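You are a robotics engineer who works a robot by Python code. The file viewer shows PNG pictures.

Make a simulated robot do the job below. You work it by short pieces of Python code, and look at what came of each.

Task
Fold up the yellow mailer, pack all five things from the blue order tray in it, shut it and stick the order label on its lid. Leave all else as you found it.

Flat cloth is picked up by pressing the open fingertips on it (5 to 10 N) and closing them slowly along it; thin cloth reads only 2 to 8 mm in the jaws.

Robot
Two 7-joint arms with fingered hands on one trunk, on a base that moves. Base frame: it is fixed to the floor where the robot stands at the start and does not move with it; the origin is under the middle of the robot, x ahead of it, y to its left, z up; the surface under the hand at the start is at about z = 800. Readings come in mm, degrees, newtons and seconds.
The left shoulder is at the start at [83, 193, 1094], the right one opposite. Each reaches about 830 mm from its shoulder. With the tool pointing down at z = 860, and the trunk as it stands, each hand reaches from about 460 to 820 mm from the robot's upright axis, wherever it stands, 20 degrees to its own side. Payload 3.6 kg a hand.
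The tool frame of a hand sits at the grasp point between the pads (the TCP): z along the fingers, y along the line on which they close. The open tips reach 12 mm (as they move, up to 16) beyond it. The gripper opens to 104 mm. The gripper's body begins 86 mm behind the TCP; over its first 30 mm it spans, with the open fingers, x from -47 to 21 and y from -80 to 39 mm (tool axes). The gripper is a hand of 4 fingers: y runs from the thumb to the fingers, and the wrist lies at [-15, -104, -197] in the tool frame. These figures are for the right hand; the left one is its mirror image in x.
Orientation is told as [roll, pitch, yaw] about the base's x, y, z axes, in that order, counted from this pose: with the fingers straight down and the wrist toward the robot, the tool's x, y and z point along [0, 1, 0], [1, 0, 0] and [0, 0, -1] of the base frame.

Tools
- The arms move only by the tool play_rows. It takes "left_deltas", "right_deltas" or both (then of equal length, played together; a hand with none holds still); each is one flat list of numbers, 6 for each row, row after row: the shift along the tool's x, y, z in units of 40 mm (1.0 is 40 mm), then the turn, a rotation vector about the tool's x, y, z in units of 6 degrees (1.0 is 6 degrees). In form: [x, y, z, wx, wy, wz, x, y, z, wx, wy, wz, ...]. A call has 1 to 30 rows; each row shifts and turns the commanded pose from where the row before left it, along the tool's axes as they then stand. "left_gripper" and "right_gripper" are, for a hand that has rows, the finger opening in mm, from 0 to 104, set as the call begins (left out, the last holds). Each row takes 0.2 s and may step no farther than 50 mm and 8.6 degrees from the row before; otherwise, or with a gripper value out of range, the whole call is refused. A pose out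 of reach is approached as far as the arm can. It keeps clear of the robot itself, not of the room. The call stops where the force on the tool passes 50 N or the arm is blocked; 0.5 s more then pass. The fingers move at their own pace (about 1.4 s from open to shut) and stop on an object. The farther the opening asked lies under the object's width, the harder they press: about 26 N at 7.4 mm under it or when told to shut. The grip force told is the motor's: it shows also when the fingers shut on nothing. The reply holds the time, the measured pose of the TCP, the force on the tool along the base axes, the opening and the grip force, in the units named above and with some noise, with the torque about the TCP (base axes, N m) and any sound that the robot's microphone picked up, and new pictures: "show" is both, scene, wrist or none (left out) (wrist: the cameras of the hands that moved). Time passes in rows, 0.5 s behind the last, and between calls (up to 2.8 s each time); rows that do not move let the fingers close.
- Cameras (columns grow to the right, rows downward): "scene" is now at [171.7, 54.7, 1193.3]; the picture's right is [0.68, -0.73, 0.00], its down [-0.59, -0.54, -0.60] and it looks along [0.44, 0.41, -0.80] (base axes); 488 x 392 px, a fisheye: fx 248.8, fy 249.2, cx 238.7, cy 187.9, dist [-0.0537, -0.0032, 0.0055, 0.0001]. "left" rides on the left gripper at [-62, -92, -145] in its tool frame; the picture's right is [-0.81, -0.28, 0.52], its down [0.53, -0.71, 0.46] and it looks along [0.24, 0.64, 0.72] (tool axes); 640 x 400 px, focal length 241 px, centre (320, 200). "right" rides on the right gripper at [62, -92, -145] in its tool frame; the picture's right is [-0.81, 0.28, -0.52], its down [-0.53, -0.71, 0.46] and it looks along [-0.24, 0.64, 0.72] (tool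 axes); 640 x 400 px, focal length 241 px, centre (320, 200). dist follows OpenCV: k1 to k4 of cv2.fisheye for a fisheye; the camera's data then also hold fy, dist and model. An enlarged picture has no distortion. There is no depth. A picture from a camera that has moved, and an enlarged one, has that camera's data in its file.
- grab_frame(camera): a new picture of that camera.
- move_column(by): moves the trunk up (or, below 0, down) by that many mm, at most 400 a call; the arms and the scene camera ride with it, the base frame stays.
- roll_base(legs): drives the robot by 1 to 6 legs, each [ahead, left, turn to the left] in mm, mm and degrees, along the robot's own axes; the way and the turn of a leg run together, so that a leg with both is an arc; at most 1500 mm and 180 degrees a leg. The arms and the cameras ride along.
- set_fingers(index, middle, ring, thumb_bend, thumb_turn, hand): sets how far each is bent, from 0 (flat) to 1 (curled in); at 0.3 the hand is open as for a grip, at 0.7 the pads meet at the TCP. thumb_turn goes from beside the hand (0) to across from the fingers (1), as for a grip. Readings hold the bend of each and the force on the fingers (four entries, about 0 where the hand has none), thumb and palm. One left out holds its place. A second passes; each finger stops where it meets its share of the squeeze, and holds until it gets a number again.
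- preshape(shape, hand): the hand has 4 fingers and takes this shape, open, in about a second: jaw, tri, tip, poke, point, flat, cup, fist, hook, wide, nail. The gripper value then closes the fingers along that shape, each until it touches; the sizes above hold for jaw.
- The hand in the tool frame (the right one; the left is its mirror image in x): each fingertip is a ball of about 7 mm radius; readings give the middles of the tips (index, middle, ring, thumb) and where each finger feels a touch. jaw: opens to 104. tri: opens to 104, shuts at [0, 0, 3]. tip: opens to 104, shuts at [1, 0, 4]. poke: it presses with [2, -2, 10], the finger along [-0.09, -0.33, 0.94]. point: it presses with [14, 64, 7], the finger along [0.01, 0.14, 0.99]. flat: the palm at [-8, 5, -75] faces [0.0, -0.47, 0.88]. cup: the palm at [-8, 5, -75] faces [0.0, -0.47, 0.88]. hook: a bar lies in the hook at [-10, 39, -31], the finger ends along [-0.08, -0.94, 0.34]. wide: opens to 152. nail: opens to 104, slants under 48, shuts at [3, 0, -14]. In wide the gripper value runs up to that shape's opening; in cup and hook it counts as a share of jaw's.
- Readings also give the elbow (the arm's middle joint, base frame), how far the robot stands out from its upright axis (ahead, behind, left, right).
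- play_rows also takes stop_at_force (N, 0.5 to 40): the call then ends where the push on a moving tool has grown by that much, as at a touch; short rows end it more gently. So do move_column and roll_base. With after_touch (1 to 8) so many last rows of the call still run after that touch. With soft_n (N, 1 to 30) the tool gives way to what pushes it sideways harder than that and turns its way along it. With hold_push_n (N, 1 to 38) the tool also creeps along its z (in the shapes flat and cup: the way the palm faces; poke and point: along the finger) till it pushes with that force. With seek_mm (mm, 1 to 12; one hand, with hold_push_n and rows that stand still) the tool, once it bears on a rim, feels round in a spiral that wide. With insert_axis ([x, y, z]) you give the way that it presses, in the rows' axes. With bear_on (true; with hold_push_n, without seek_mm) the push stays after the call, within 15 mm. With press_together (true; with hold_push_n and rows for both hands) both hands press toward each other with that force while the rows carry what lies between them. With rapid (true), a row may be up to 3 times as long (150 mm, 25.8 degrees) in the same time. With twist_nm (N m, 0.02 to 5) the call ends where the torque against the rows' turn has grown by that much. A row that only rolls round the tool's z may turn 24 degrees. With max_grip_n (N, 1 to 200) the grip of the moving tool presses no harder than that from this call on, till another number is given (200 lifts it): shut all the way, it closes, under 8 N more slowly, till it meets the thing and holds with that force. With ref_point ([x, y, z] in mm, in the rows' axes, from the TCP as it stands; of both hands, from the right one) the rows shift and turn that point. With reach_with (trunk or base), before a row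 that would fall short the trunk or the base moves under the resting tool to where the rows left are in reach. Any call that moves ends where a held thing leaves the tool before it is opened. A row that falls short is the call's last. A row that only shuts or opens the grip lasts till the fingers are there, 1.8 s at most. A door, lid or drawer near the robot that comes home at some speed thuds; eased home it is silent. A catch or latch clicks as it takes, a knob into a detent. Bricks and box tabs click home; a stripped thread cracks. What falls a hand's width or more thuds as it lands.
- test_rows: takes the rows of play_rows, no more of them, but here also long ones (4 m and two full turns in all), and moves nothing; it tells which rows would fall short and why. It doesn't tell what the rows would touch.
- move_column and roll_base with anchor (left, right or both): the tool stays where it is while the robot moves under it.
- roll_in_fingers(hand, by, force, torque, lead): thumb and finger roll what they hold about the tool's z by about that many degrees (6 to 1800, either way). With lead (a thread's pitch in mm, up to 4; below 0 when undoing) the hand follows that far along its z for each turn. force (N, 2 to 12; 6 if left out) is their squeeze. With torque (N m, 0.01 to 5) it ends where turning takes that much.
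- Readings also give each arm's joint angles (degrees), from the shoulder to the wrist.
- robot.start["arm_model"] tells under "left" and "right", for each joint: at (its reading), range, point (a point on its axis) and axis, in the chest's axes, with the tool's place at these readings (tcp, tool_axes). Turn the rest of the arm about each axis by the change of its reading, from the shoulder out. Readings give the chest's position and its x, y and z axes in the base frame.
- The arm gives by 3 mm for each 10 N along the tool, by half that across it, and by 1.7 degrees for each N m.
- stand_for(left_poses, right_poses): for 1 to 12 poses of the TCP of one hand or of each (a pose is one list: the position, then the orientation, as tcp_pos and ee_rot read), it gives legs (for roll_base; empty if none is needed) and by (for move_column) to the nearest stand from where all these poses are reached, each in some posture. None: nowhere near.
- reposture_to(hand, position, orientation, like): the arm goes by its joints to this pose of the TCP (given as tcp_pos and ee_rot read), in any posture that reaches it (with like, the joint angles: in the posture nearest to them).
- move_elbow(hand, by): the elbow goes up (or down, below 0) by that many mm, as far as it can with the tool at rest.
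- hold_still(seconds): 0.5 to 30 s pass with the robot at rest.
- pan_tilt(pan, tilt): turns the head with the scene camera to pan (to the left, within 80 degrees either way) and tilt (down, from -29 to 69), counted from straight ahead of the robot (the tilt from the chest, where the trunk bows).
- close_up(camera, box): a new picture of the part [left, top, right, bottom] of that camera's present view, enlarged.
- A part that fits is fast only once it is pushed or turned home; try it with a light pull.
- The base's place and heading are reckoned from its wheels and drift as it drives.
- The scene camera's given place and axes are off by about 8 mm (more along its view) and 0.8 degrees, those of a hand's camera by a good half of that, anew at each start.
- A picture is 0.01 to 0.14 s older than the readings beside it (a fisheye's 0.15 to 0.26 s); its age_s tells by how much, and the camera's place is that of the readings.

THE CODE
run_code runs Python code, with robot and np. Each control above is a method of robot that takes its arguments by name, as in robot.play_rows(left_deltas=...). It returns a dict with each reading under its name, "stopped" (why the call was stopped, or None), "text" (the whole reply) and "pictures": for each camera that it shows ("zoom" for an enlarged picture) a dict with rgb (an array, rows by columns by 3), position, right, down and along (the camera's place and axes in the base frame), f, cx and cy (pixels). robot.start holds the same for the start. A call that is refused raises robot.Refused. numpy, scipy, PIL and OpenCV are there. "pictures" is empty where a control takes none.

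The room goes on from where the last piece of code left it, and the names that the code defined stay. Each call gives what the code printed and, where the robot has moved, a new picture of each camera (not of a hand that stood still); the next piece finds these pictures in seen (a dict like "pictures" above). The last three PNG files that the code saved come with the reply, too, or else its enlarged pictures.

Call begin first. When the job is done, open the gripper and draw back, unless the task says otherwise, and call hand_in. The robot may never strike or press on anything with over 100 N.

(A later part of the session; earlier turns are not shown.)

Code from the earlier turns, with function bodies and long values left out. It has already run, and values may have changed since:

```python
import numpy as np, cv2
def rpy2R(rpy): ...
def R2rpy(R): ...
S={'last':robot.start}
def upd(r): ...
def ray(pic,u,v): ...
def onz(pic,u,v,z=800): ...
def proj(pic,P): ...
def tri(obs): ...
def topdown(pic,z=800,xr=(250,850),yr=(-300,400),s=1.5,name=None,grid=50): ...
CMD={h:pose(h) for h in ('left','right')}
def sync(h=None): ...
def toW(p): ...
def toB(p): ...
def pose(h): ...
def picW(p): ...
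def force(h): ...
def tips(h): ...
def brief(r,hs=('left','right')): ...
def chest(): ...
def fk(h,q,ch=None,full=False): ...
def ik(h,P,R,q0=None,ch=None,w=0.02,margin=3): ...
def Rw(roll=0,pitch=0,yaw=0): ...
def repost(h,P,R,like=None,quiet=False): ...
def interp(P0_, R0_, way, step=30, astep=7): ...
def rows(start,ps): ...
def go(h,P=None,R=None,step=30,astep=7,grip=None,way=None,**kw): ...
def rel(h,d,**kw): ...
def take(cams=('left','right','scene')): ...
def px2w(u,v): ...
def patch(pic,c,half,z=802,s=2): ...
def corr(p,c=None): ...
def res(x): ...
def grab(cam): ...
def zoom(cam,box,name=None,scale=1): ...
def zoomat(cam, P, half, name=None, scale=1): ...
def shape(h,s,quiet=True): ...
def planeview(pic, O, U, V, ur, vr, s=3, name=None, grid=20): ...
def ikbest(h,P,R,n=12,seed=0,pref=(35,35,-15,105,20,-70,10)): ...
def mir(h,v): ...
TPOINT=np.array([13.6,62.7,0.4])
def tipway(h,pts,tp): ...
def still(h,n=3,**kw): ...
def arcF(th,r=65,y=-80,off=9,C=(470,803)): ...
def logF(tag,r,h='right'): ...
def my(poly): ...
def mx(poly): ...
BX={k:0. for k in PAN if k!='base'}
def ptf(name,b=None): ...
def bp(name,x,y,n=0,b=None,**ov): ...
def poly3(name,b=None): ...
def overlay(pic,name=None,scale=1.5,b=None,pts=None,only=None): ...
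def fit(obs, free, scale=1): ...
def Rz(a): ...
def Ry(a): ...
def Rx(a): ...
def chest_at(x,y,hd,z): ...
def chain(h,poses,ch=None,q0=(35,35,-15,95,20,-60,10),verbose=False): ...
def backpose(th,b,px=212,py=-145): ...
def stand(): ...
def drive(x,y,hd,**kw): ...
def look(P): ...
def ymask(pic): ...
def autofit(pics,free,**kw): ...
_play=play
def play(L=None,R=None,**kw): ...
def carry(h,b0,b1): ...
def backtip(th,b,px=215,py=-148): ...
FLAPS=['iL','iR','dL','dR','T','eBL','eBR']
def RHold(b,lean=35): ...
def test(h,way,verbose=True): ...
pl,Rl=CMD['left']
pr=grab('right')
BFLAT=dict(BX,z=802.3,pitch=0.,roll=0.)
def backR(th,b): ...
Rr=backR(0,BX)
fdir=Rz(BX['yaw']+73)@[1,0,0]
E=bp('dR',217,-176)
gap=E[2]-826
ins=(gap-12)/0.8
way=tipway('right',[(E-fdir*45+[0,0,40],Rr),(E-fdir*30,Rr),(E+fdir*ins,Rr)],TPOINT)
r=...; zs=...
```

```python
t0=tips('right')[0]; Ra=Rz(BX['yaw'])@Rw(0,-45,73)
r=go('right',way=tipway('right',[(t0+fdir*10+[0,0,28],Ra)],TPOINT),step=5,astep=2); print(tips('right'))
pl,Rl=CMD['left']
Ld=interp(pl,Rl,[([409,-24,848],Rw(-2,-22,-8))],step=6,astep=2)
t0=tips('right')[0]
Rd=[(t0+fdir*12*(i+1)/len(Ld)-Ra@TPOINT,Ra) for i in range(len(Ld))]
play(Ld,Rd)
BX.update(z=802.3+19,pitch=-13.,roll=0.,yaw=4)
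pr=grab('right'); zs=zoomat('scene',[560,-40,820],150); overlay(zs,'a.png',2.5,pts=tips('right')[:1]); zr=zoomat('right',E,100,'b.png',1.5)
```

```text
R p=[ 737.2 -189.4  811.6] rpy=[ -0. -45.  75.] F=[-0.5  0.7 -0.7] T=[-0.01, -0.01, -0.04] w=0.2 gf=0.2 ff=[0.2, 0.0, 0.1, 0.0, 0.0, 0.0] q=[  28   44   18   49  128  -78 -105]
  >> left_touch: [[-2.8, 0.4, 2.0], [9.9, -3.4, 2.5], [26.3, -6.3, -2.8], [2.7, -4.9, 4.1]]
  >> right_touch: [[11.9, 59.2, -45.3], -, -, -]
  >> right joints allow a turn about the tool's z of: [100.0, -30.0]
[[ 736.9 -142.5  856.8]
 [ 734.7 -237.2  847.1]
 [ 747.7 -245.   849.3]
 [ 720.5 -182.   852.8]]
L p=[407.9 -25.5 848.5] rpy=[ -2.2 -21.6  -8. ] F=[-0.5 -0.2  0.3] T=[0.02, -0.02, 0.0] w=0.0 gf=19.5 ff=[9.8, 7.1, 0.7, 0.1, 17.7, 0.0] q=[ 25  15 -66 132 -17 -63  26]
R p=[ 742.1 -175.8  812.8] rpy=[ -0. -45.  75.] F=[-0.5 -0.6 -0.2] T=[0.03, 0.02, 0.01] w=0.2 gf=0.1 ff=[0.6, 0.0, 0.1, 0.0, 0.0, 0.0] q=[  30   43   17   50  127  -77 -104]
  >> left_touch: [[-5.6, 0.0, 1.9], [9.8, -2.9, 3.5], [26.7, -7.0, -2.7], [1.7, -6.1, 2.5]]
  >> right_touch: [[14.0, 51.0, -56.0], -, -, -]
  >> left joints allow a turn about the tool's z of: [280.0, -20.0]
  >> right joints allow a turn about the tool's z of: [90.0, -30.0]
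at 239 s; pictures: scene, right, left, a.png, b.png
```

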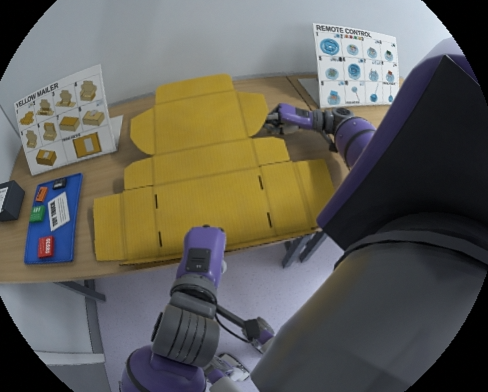

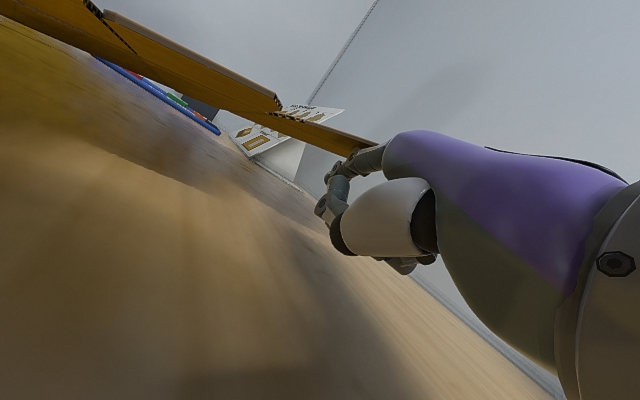

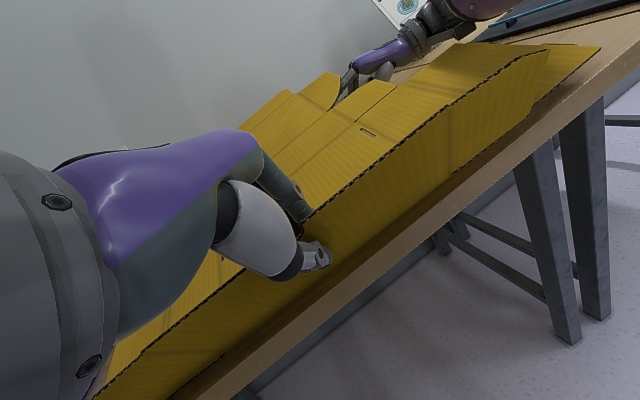

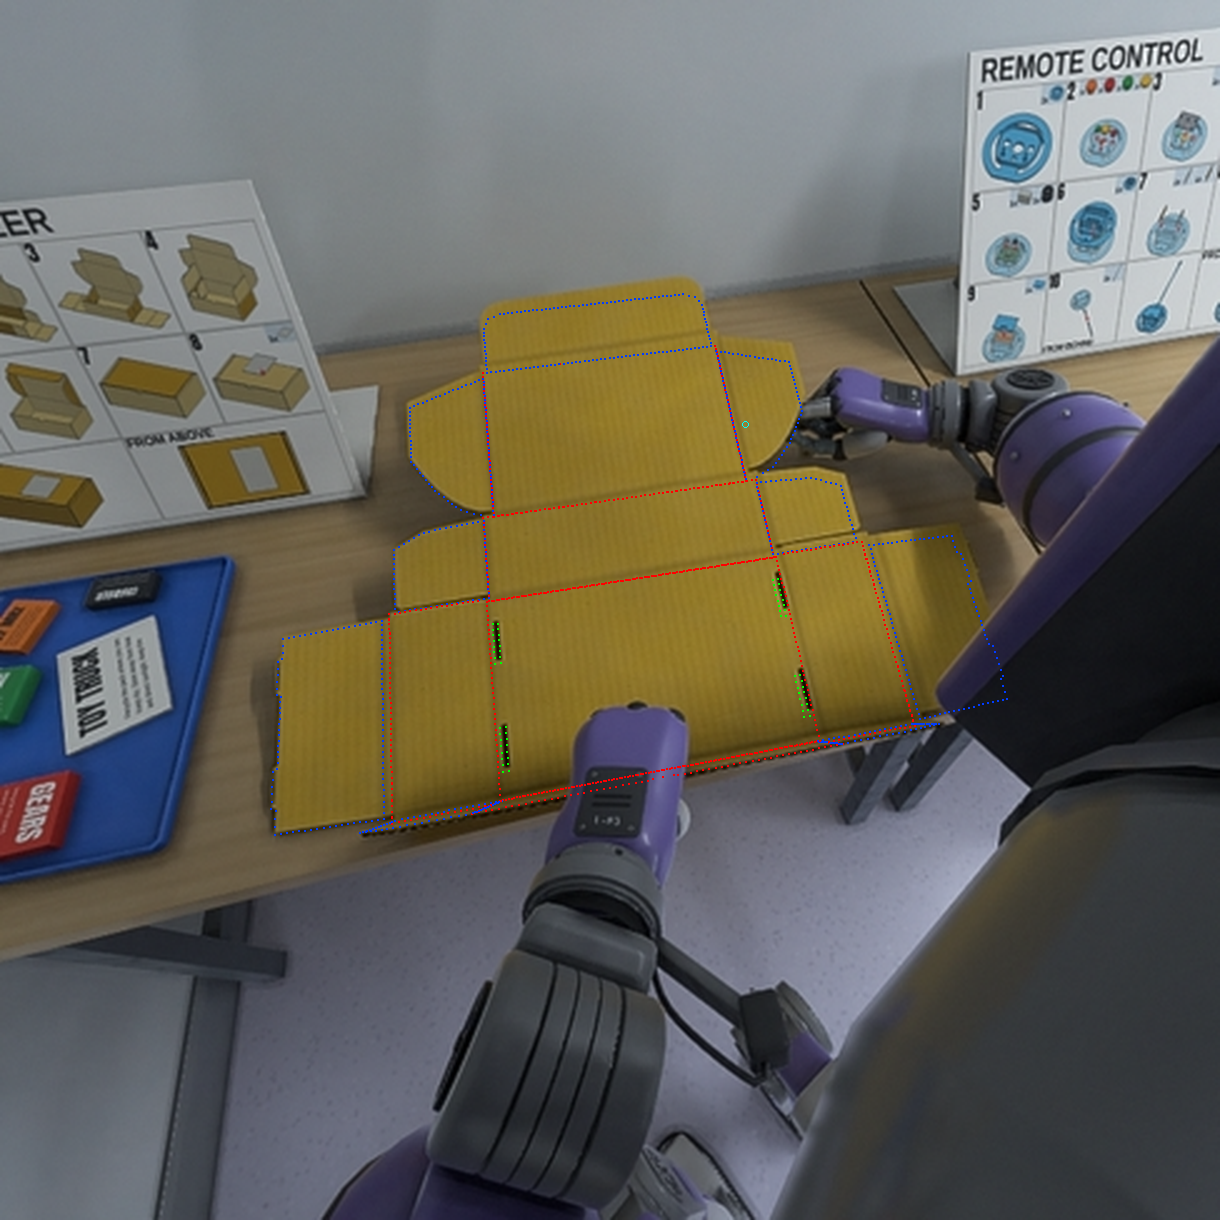

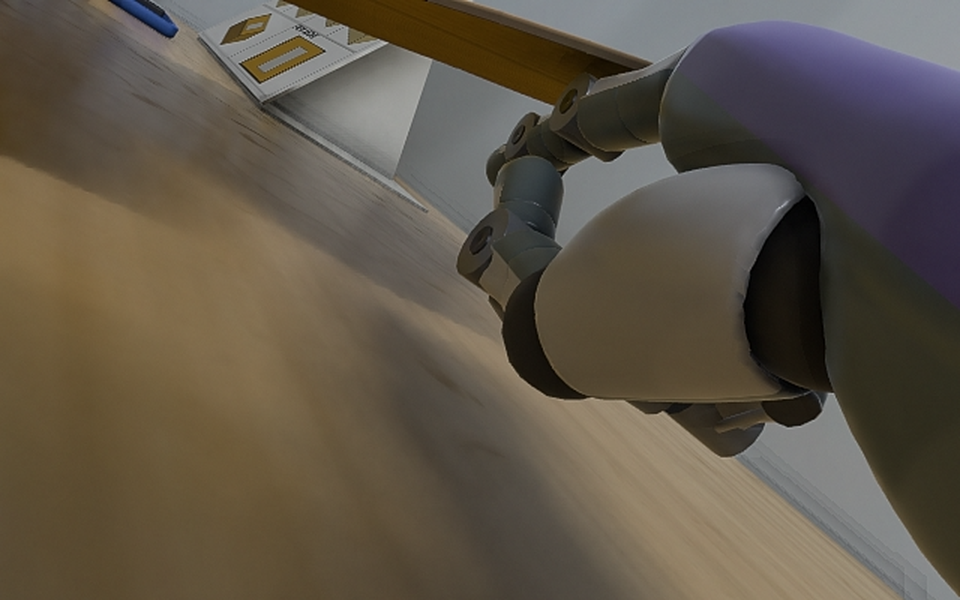

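```python
BX['pitch']=-15; autofit([zs,pr],['cx','cy','yaw','z','pitch','roll'],only=FLAPS)
print(bp('base',-81.5,125),bp('base',-81.5,-125),bp('iL',-76,287),bp('iR',-76,-287))
r=go('left',CMD['left'][0]+[2,0,-12],step=2,stop_at_force=1.5)
r=still('left',5,grip=35)
pl,Rl=CMD['left']; go('left',way=[(pl+[-12,0,45],None),(pl+[0,30,90],None)],step=15)
pr=grab('right'); zs=zoomat('scene',[560,-40,820],150); autofit([zs,pr],['cx','cy','yaw','z','pitch','roll'],only=FLAPS); overlay(zs,'a.png',2.5,pts=tips('right')[:1])
print(bp('base',-81.5,125),bp('base',-81.5,-125))
```

```text
{'cx': 503.3, 'cy': -18.7, 'yaw': 4.4, 'z': 824.6, 'pitch': -14.2, 'roll': -1.3} n 260 med 1.57
[415.6  99.8 801.8] [ 433.5 -149.5  807.3] [409.2 261.7 799.6] [ 450.5 -310.6  812.2]
STOPPED: stopped in row 6 (left hand): the force on the tool changed by as much as was asked; the commanded pose now lies on the row's line, as far along as the tool got
L p=[409.7 -24.7 841.9] rpy=[ -2.1 -21.6  -7.8] F=[ 0.1 -0.3  0.4] T=[0.03, -0.02, -0.02] w=0.0 gf=19.8 ff=[9.4, 6.9, 1.1, 0.0, 17.2, 0.0] q=[ 24  16 -66 131 -17 -61  26]
  >> left_touch: [[-3.8, 0.7, 3.0], [9.9, -2.8, 3.4], [26.1, -6.3, -1.7], [1.7, -4.5, 3.5]]
  >> right_touch: [[13.9, 53.0, -55.9], -, -, -]
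  >> left joints allow a turn about the tool's z of: [280.0, -10.0]
  >> stopped in row 6 (left hand): the force on the tool changed by as much as was asked; the commanded pose now lies on the row's line, as far along as the tool got
L p=[408.9 -24.6 841.8] rpy=[ -2.3 -21.6  -7.9] F=[-0.4  0.2  0.3] T=[0.0, 0.0, 0.01] w=35.3 gf=0.1 ff=[0.0, 0.0, 0.0, 0.1, 0.1, 0.0] q=[ 24  16 -66 131 -17 -61  27]
  >> left_mean force: [-0.13, 0.07, 0.19]
  >> right_mean force: [0.27, -0.18, -0.56]
  >> right_touch: [[14.2, 53.3, -57.0], -, -, -]
  >> left joints allow a turn about the tool's z of: [280.0, -10.0]
L p=[410.9   5.7 931.4] rpy=[ -2.3 -21.6  -7.9] F=[ 0.5 -0.4  0.5] T=[-0.03, 0.02, 0.03] w=35.3 gf=0.0 ff=[0.1, 0.1, 0.0, 0.1, 0.1, 0.1] q=[ 31  11 -60 144  -7 -81  20]
  >> right_touch: [[13.7, 53.6, -57.3], -, -, -]
  >> left joints allow a turn about the tool's z of: [280.0, -20.0]
{'cx': 501.3, 'cy': -13.4, 'yaw': 3.6, 'z': 832.9, 'pitch': -9.8, 'roll': -4.4} n 248 med 1.6
[414.9 106.  809.6] [ 427.4 -142.9  828.6]
at 246 s; pictures: scene, right, left, a.png
```

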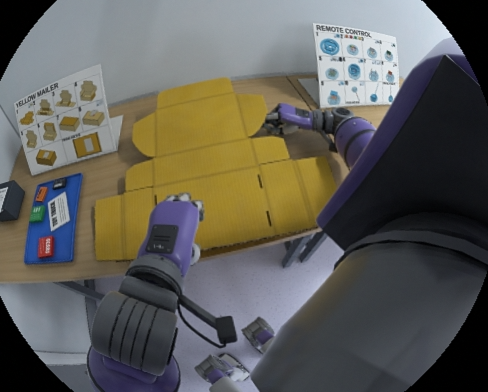

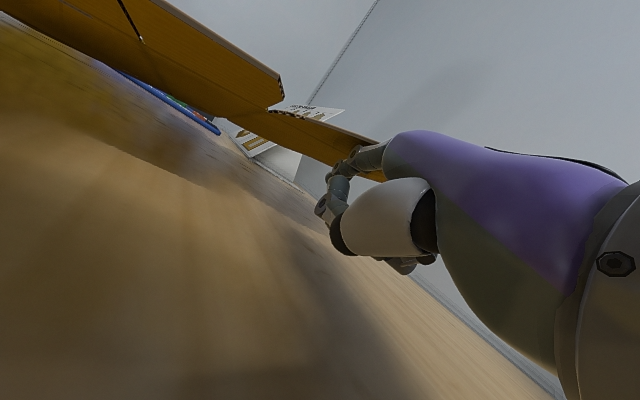

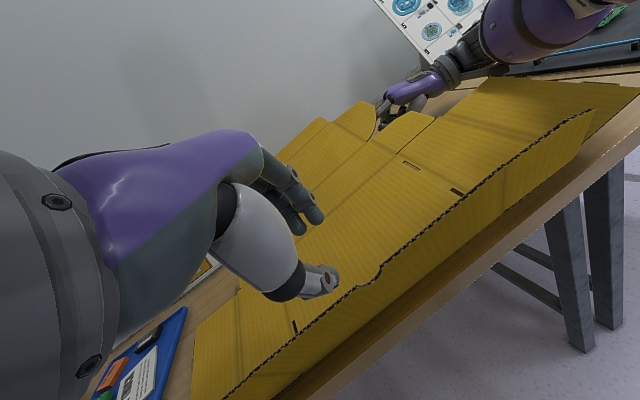

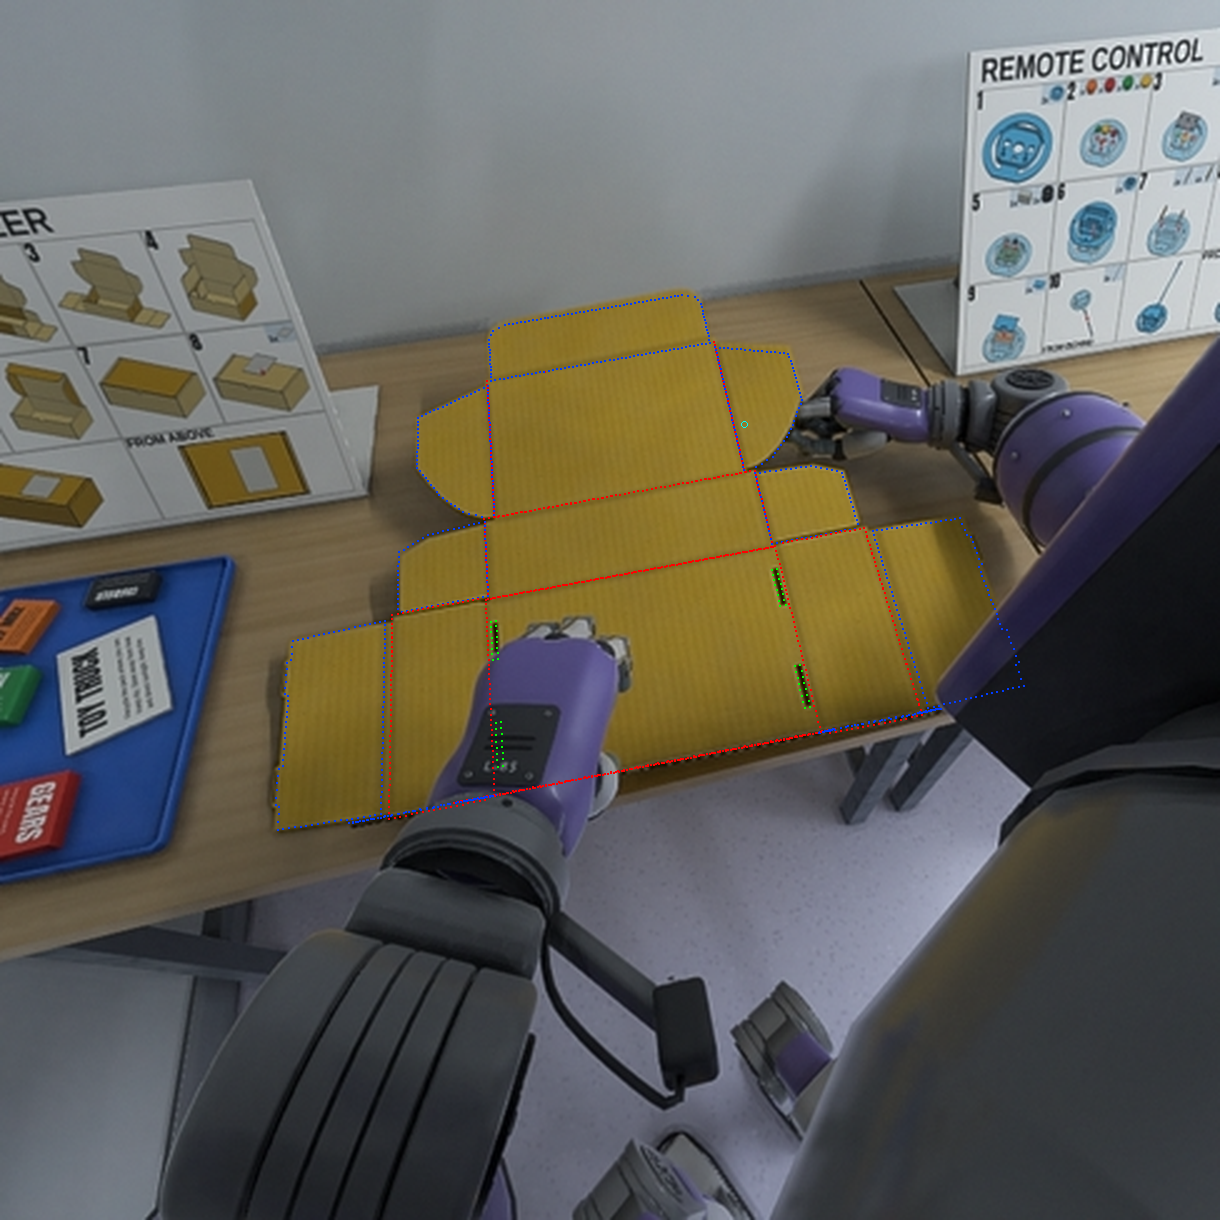

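```python
BFLAT=dict(BX,z=802.3,pitch=0.,roll=0.,cx=503.,cy=-17.)
def RHold(b,lean=36,lev=2.1): return Rz(b['yaw'])@Rx(-lev)@Ry(-lean)@Rw(0,0,-90)
RH=RHold(BFLAT); T=np.array([[-6.9,58.4,2.9],[10.5,58.8,4],[28.4,59.6,-.3],[-.3,-59,2.1]])@RH.T; print(T)
PH=bp('base',-5,-12,0,BFLAT); PH[2]=809-T[:,2].min()
way=[([440,40,935],Rw(-10,-20,-30)),(PH+[0,20,100],RH),(PH+[0,0,48],RH)]
if test('left',way+[(PH,RH)]):
    go('left',way=way,grip=104); print(tips('left'))
    zs=zoomat('scene',[520,-20,850],130); overlay(zs,'a.png',2.5)
```

```text
[[ -0.2 -58.7  -4.3]
 [ 14.5 -57.8   5.1]
 [ 26.5 -57.4  19.1]
 [ -2.7  58.8  -4. ]]
every row is in reach
L p=[498.4 -29.1 861.4] rpy=[ 36.1  -2.1 -86.7] F=[-0.2 -0.2  0.1] T=[0.01, 0.04, 0.0] w=103.8 gf=0.0 ff=[0.0, 0.1, 0.0, 0.1, 0.0, 0.1] q=[ 65  13 -73 112  45 -56 -51]
  >> right_touch: [[14.9, 53.5, -56.0], -, -, -]
  >> left joints allow a turn about the tool's z of: [180.0, -60.0]
[[498.6 -87.  857.6]
 [512.5 -87.  867.2]
 [524.1 -87.2 879.8]
 [496.2  30.5 857.5]]
at 249 s; pictures: scene, left, a.png
```

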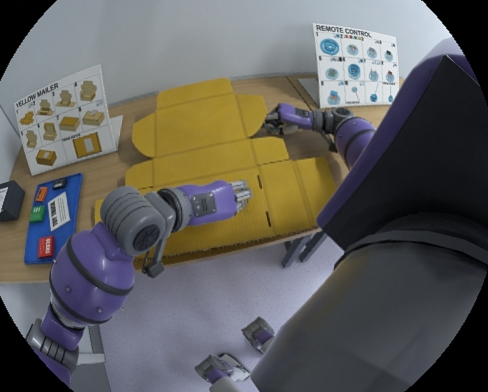

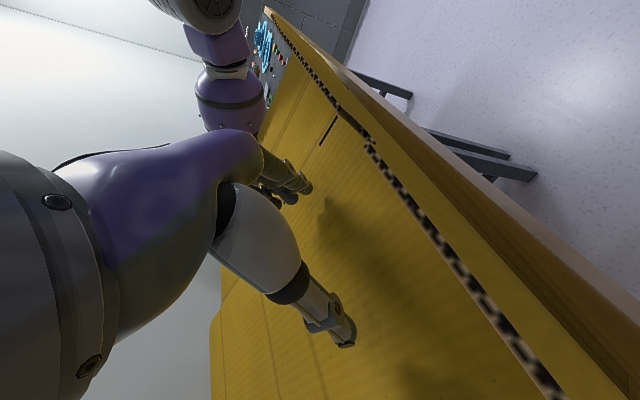

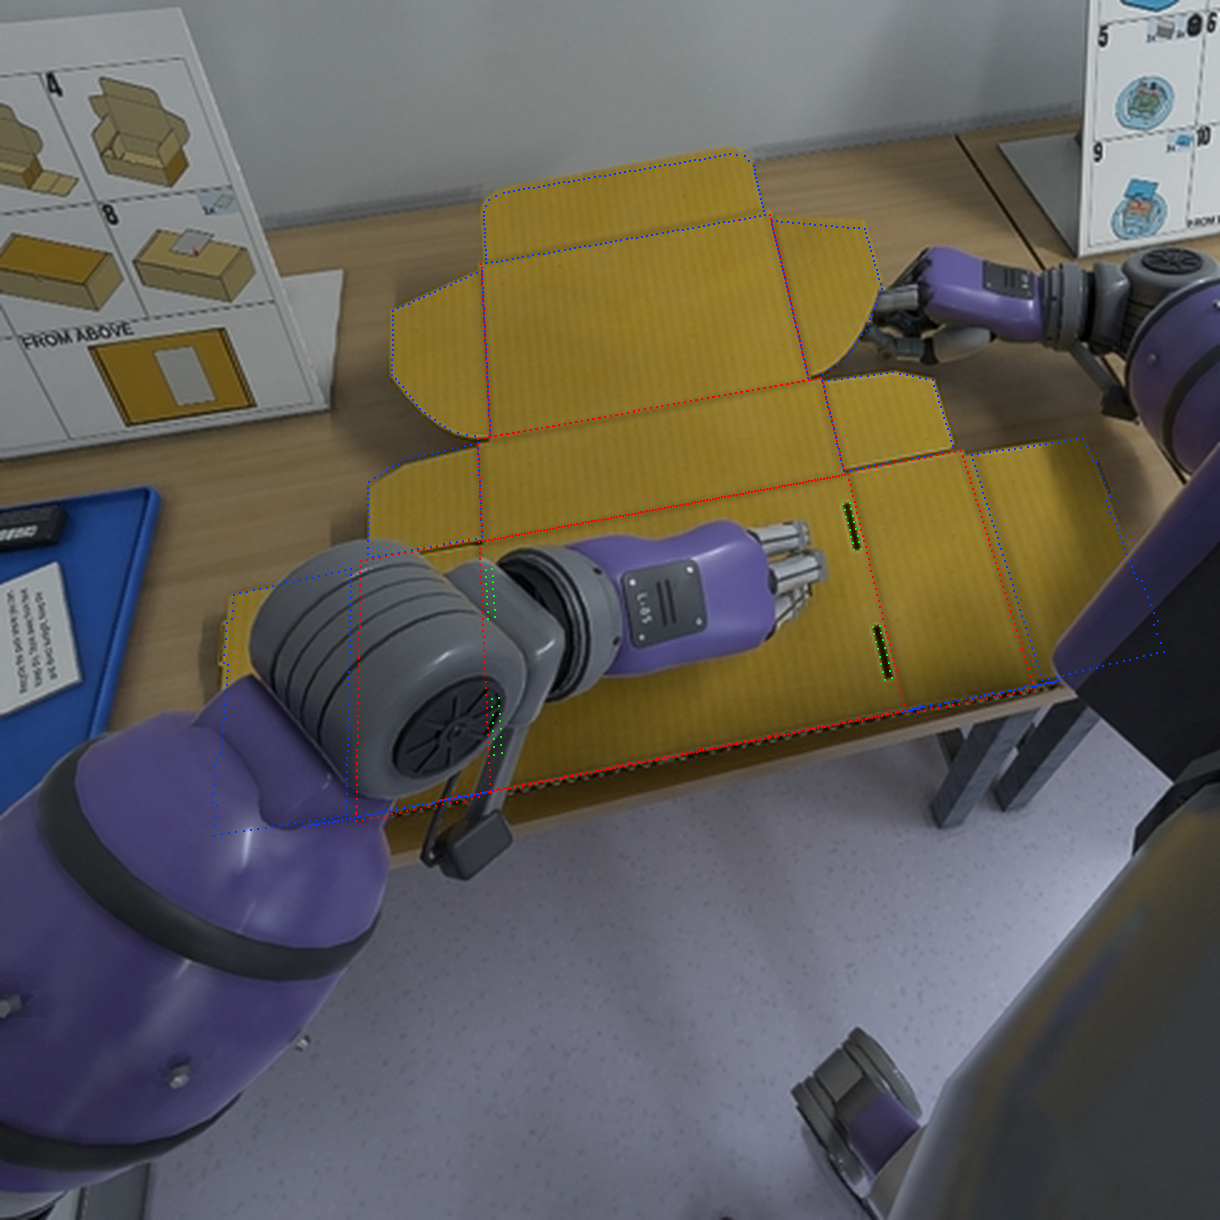

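```python
def press(h,N,d=(0,0,-1),maxd=12,k=3.0,show=True):
    d=np.array(d,float); tot=0
    for i in range(8):
        r=S['last']; f=-force(h)@d
        if f>N-1.2 or tot>=maxd: break
        s=min(max((N-f)/k*0.7,0.4),2.5); tot+=s
        r=_play(**{'L' if h=='left' else 'R':[(CMD[h][0]+d*s,CMD[h][1])]*2},quiet=True)
    if show: brief(S['last'],(h,)) if False else print('press',h,'F',force(h),'ff',S['last'][h+'_finger forces'],'went',round(tot,1),'bend',S['last'][h+'_bend'])
r=go('left',PH+[0,0,3],step=5); print(tips('left'),r['right_finger forces'],r.get('right_touch'))
press('left',14); print(tips('left'),S['last']['right_finger forces'],S['last'].get('right_touch'))
BX.update(BFLAT); BX['B']=28
pr=grab('right'); zs=zoomat('scene',[560,-40,850],140); overlay(zs,'a.png',2.5,pts=tips('right')[:1])
```

```text
L p=[500.2 -29.2 820.7] rpy=[ 36.4  -1.9 -86.7] F=[-0.6  0.5  6.7] T=[0.13, 0.02, -0.06] w=97.7 gf=0.0 ff=[2.4, 0.0, 0.0, 0.1, 4.1, 0.0] q=[ 62  14 -75 107  43 -50 -54]
  >> left_touch: [[-8.0, 57.3, 7.9], -, -, [-0.7, -65.8, 7.1]]
  >> right_touch: [[16.5, 55.7, -50.5], -, -, -]
  >> left joints allow a turn about the tool's z of: [180.0, -60.0]
[[501.  -87.7 816.5]
 [514.2 -87.1 826.3]
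 [525.8 -87.3 839. ]
 [500.3  31.9 820.1]] [2.0, 0.1, 0.0, 0.0, 0.1, 0.1] [[16.5, 55.7, -50.5], None, None, None]
press left F [-2.3 -0.3 11.4] ff [2.6, 0.0, 0.0, 0.1, 9.8, 0.1] went 10.9 bend [0.28, 0.3, 0.3, 0.38, 0.98]
[[499.3 -89.8 808.5]
 [513.4 -87.  817.1]
 [525.  -87.3 829.8]
 [498.1  28.8 811.2]] [1.8, 0.0, 0.0, 0.0, 0.0, 0.0] [[17.2, 59.7, -42.5], None, None, None]
at 262 s; pictures: scene, right, left, a.png
```

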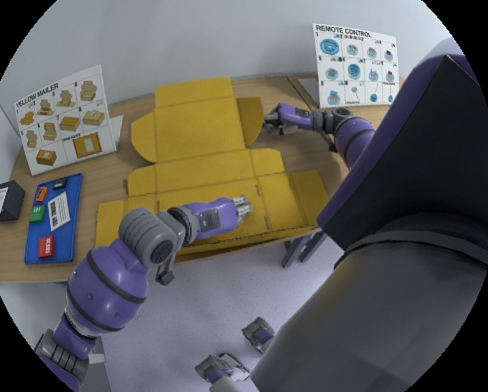

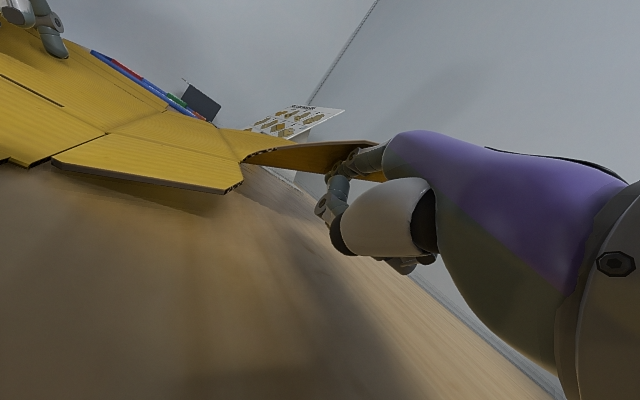

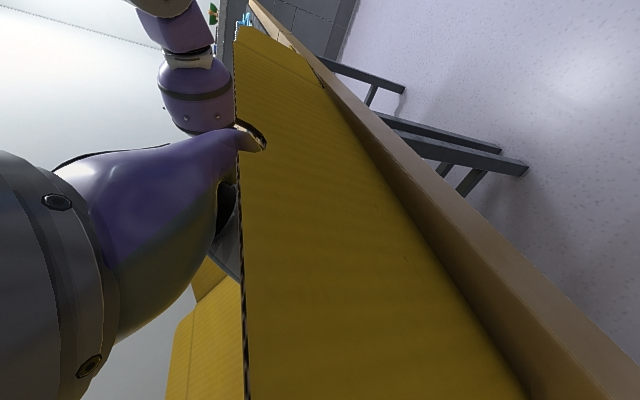

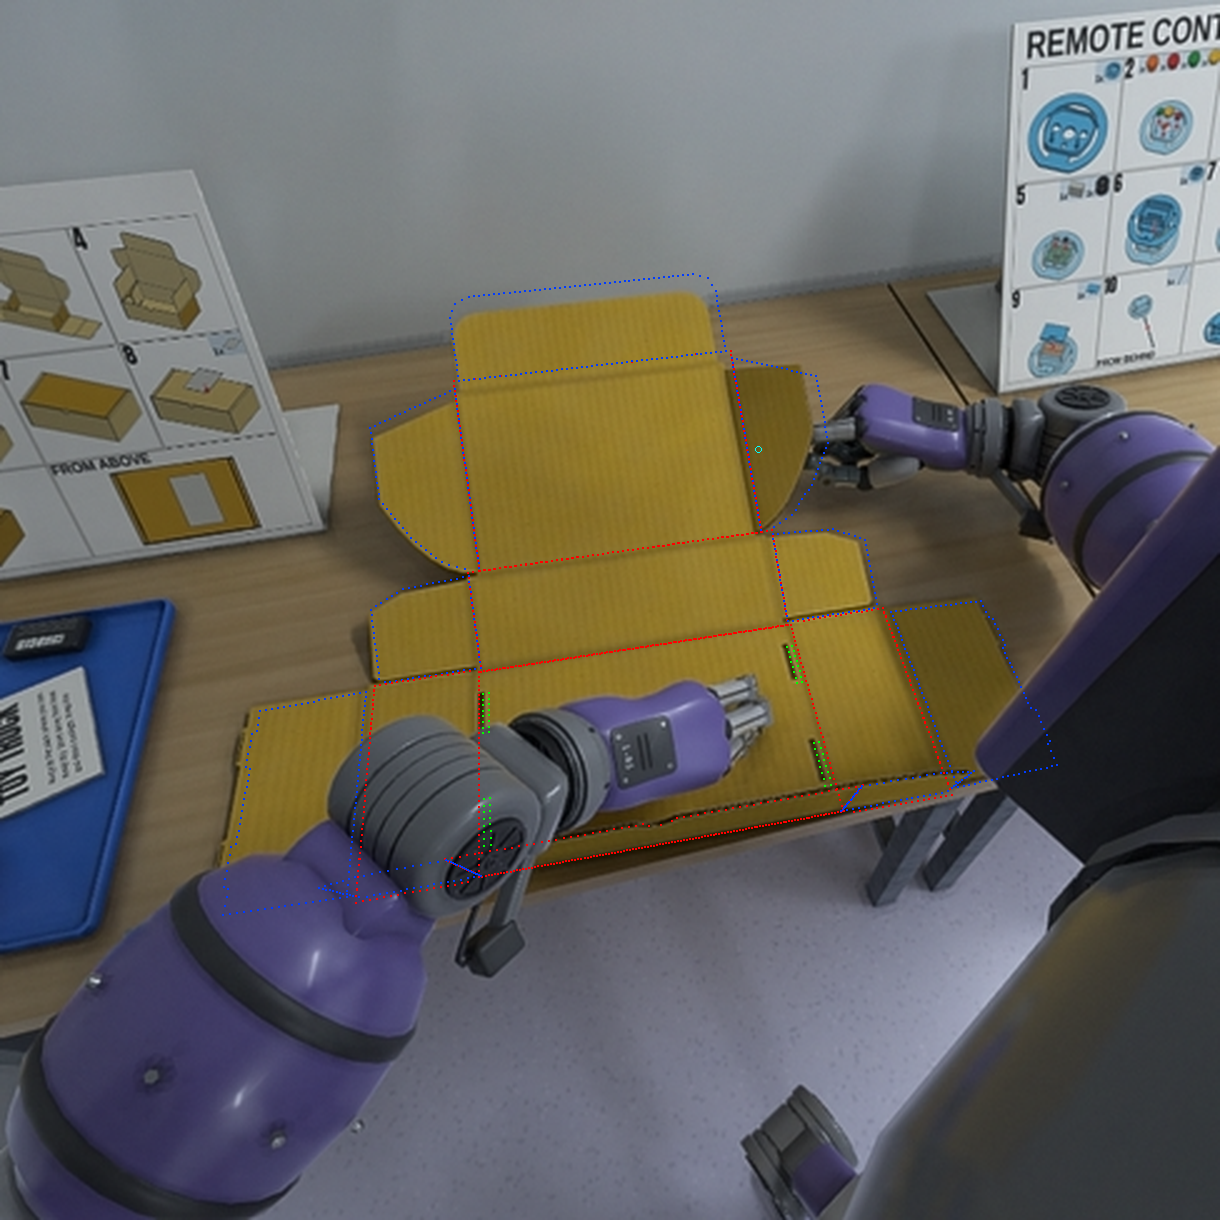

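```python
BX.update(B=24,dR=22)
autofit([zs,pr],['cx','cy','yaw','B','lid','dR'],only=FLAPS)
def flat(name,P,b=None):
    R,t=ptf(name,b); return (np.array(P)-t)@R
print(flat('lid',tips('right')[0]),flat('dR',tips('right')[0]))
def backR(th,b):
    pit=np.interp(th,[25,45,125],[-45,-52,-46]); psi=np.interp(th,[25,45,90,125],[72,78,86,84]); return Rz(b['yaw'])@Rw(0,pit,psi)
def lidtip(th,px,py,n=-10): return bp('lid',px,py,n,B=th,lid=0)
way=tipway('right',[(lidtip(t,px,py),backR(t,BX)) for t,px,py in ((35,222,-118),(45,215,-112),(57,208,-106),(70,200,-102))],TPOINT)
if test('right',way):
    for w in way:
        r=go('right',way=[w],step=6,astep=2,quiet=True); logF('',r)
BX.update(B=66,lid=8,dR=10)
pr=grab('right'); zs=zoomat('scene',[560,-40,880],140); overlay(zs,'a.png',2.5,pts=tips('right')[:1])
```

```text
{'cx': 505.9, 'cy': -11.1, 'yaw': 3.5, 'B': 16.1, 'lid': 8.6, 'dR': 37.9} n 231 med 0.77
[ 236.3 -132.8    1.3] [ 236.3 -129.6  -10.5]
every row is in reach
 [ 715.1 -116.7  876.4] [4.3, 0.0, 0.0, 0.1, 0.1, 0.1] [[19.2, 65.9, -17.7], None, None, None] [ 2.5 -2.7 -1.4] [3.5, 0.0, 0.0, 0.1, 8.8, 0.0] 
 [ 695.  -109.7  891.7] [3.0, 0.0, 0.0, 0.0, 0.0, 0.1] [[20.1, 65.2, -17.1], None, None, None] [ 2.4 -0.6 -0.5] [3.1, 0.1, 0.1, 0.0, 8.9, 0.1] 
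 [ 672.  -107.2  904.6] [3.3, 0.0, 0.0, 0.0, 0.0, 0.0] [[20.3, 63.8, -17.2], None, None, None] [ 2.6 -3.  -0.2] [3.3, 0.1, 0.0, 0.1, 9.0, 0.0] 
 [ 645.  -105.2  910.3] [2.9, 0.1, 0.1, 0.1, 0.0, 0.0] [[20.1, 63.3, -15.2], None, None, None] [ 2.7 -2.   0.1] [2.9, 0.0, 0.0, 0.0, 8.6, 0.0]
at 273 s; pictures: scene, right, a.png
```

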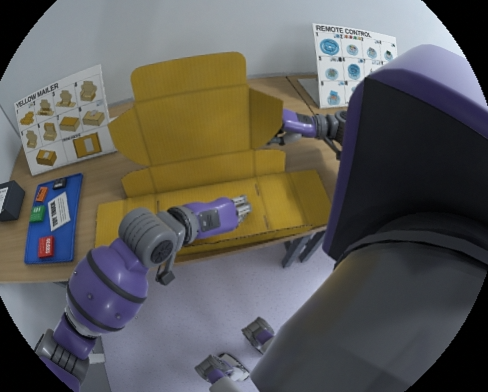

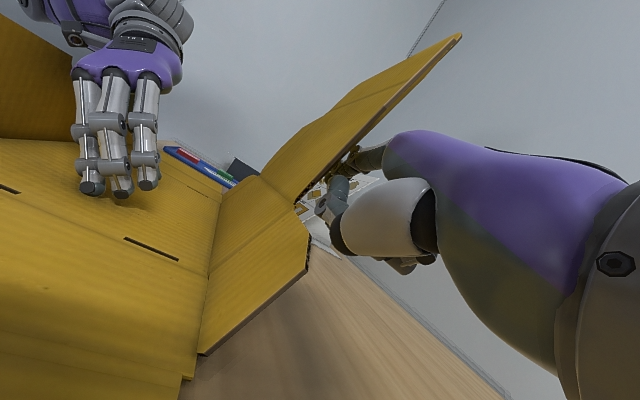

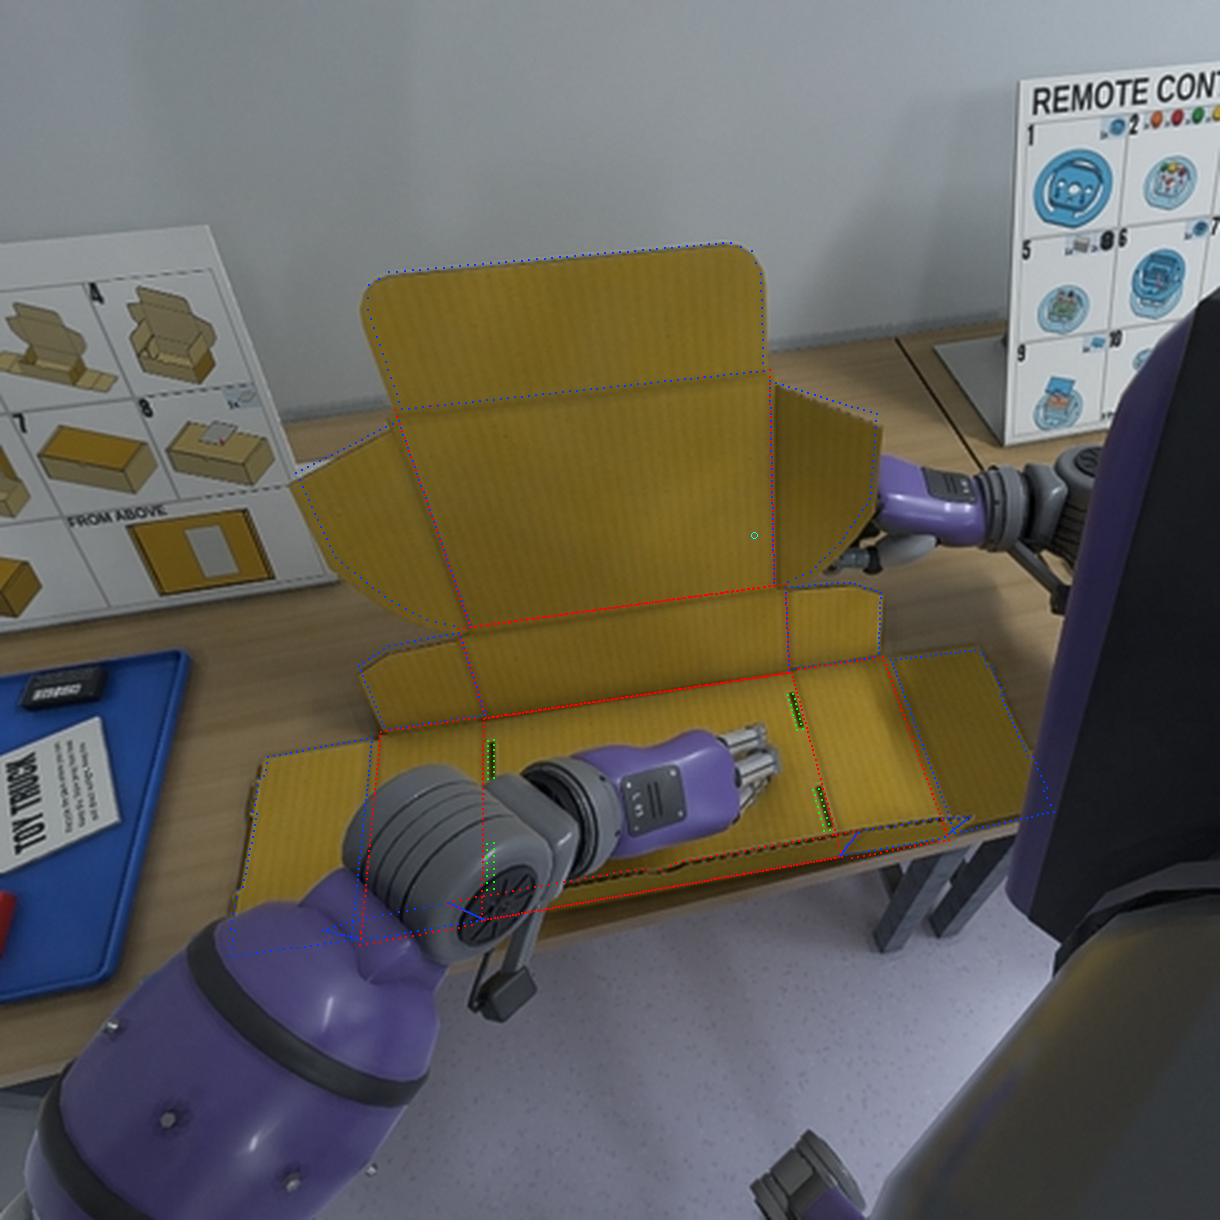

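```python
def backR(th,b):
    pit=np.interp(th,[70,90,105,125],[-50,-40,-30,-22]); psi=np.interp(th,[70,90,105,125],[82,93,93,88]); return Rz(b['yaw'])@Rw(0,pit,psi)
way=tipway('right',[(lidtip(t,px,py),backR(t,BX)) for t,px,py in ((72,180,-100),(76,160,-98),(82,150,-96),(92,148,-95),(105,148,-95))],TPOINT)
if test('right',way):
    for w in way:
        r=go('right',way=[w],step=6,astep=2,quiet=True); logF('',r)
BX.update(B=103,lid=5,dR=12)
pr=grab('right'); zs=zoomat('scene',[520,-40,900],160); overlay(zs,'a.png',2.5,pts=tips('right')[:1]); overlay(pr,'b.png',2)
```

```text
every row is in reach
 [ 634.  -103.6  893.7] [1.7, 0.1, 0.1, 0.0, 0.8, 0.0] [[19.7, 61.7, -17.3], None, None, [24.9, 8.9, -28.9]] [ 3.2 -1.5  1.2] [3.3, 0.0, 0.1, 0.0, 8.8, 0.0] 
 [ 623.4 -101.3  877.2] [0.8, 0.1, 0.0, 0.0, 2.1, 0.0] [[20.9, 59.9, -19.2], None, None, [23.9, 31.6, -28.2]] [ 1.8 -0.7 -0.4] [3.1, 0.1, 0.1, 0.0, 8.9, 0.0] 
 [613.1 -99.8 870.3] [0.1, 0.1, 0.0, 0.0, 2.5, 0.0] [None, None, None, [24.2, 34.1, -26.0]] [ 2.3 -0.4  1.4] [3.1, 0.1, 0.0, 0.1, 9.1, 0.0] 
 [600.6 -99.6 871.7] [0.0, 0.1, 0.0, 0.0, 2.5, 0.0] [None, None, None, [23.1, 33.8, -21.7]] [ 1.9 -1.2  0.1] [3.0, 0.1, 0.0, 0.0, 8.9, 0.1] 
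 [587.2 -99.  870.7] [0.3, 0.0, 0.0, 0.0, 3.2, 0.0] [None, None, None, [24.4, 30.9, -22.1]] [ 3.3 -2.2 -0.6] [3.6, 0.1, 0.0, 0.0, 8.5, 0.0]
at 284 s; pictures: scene, right, a.png, b.png
```

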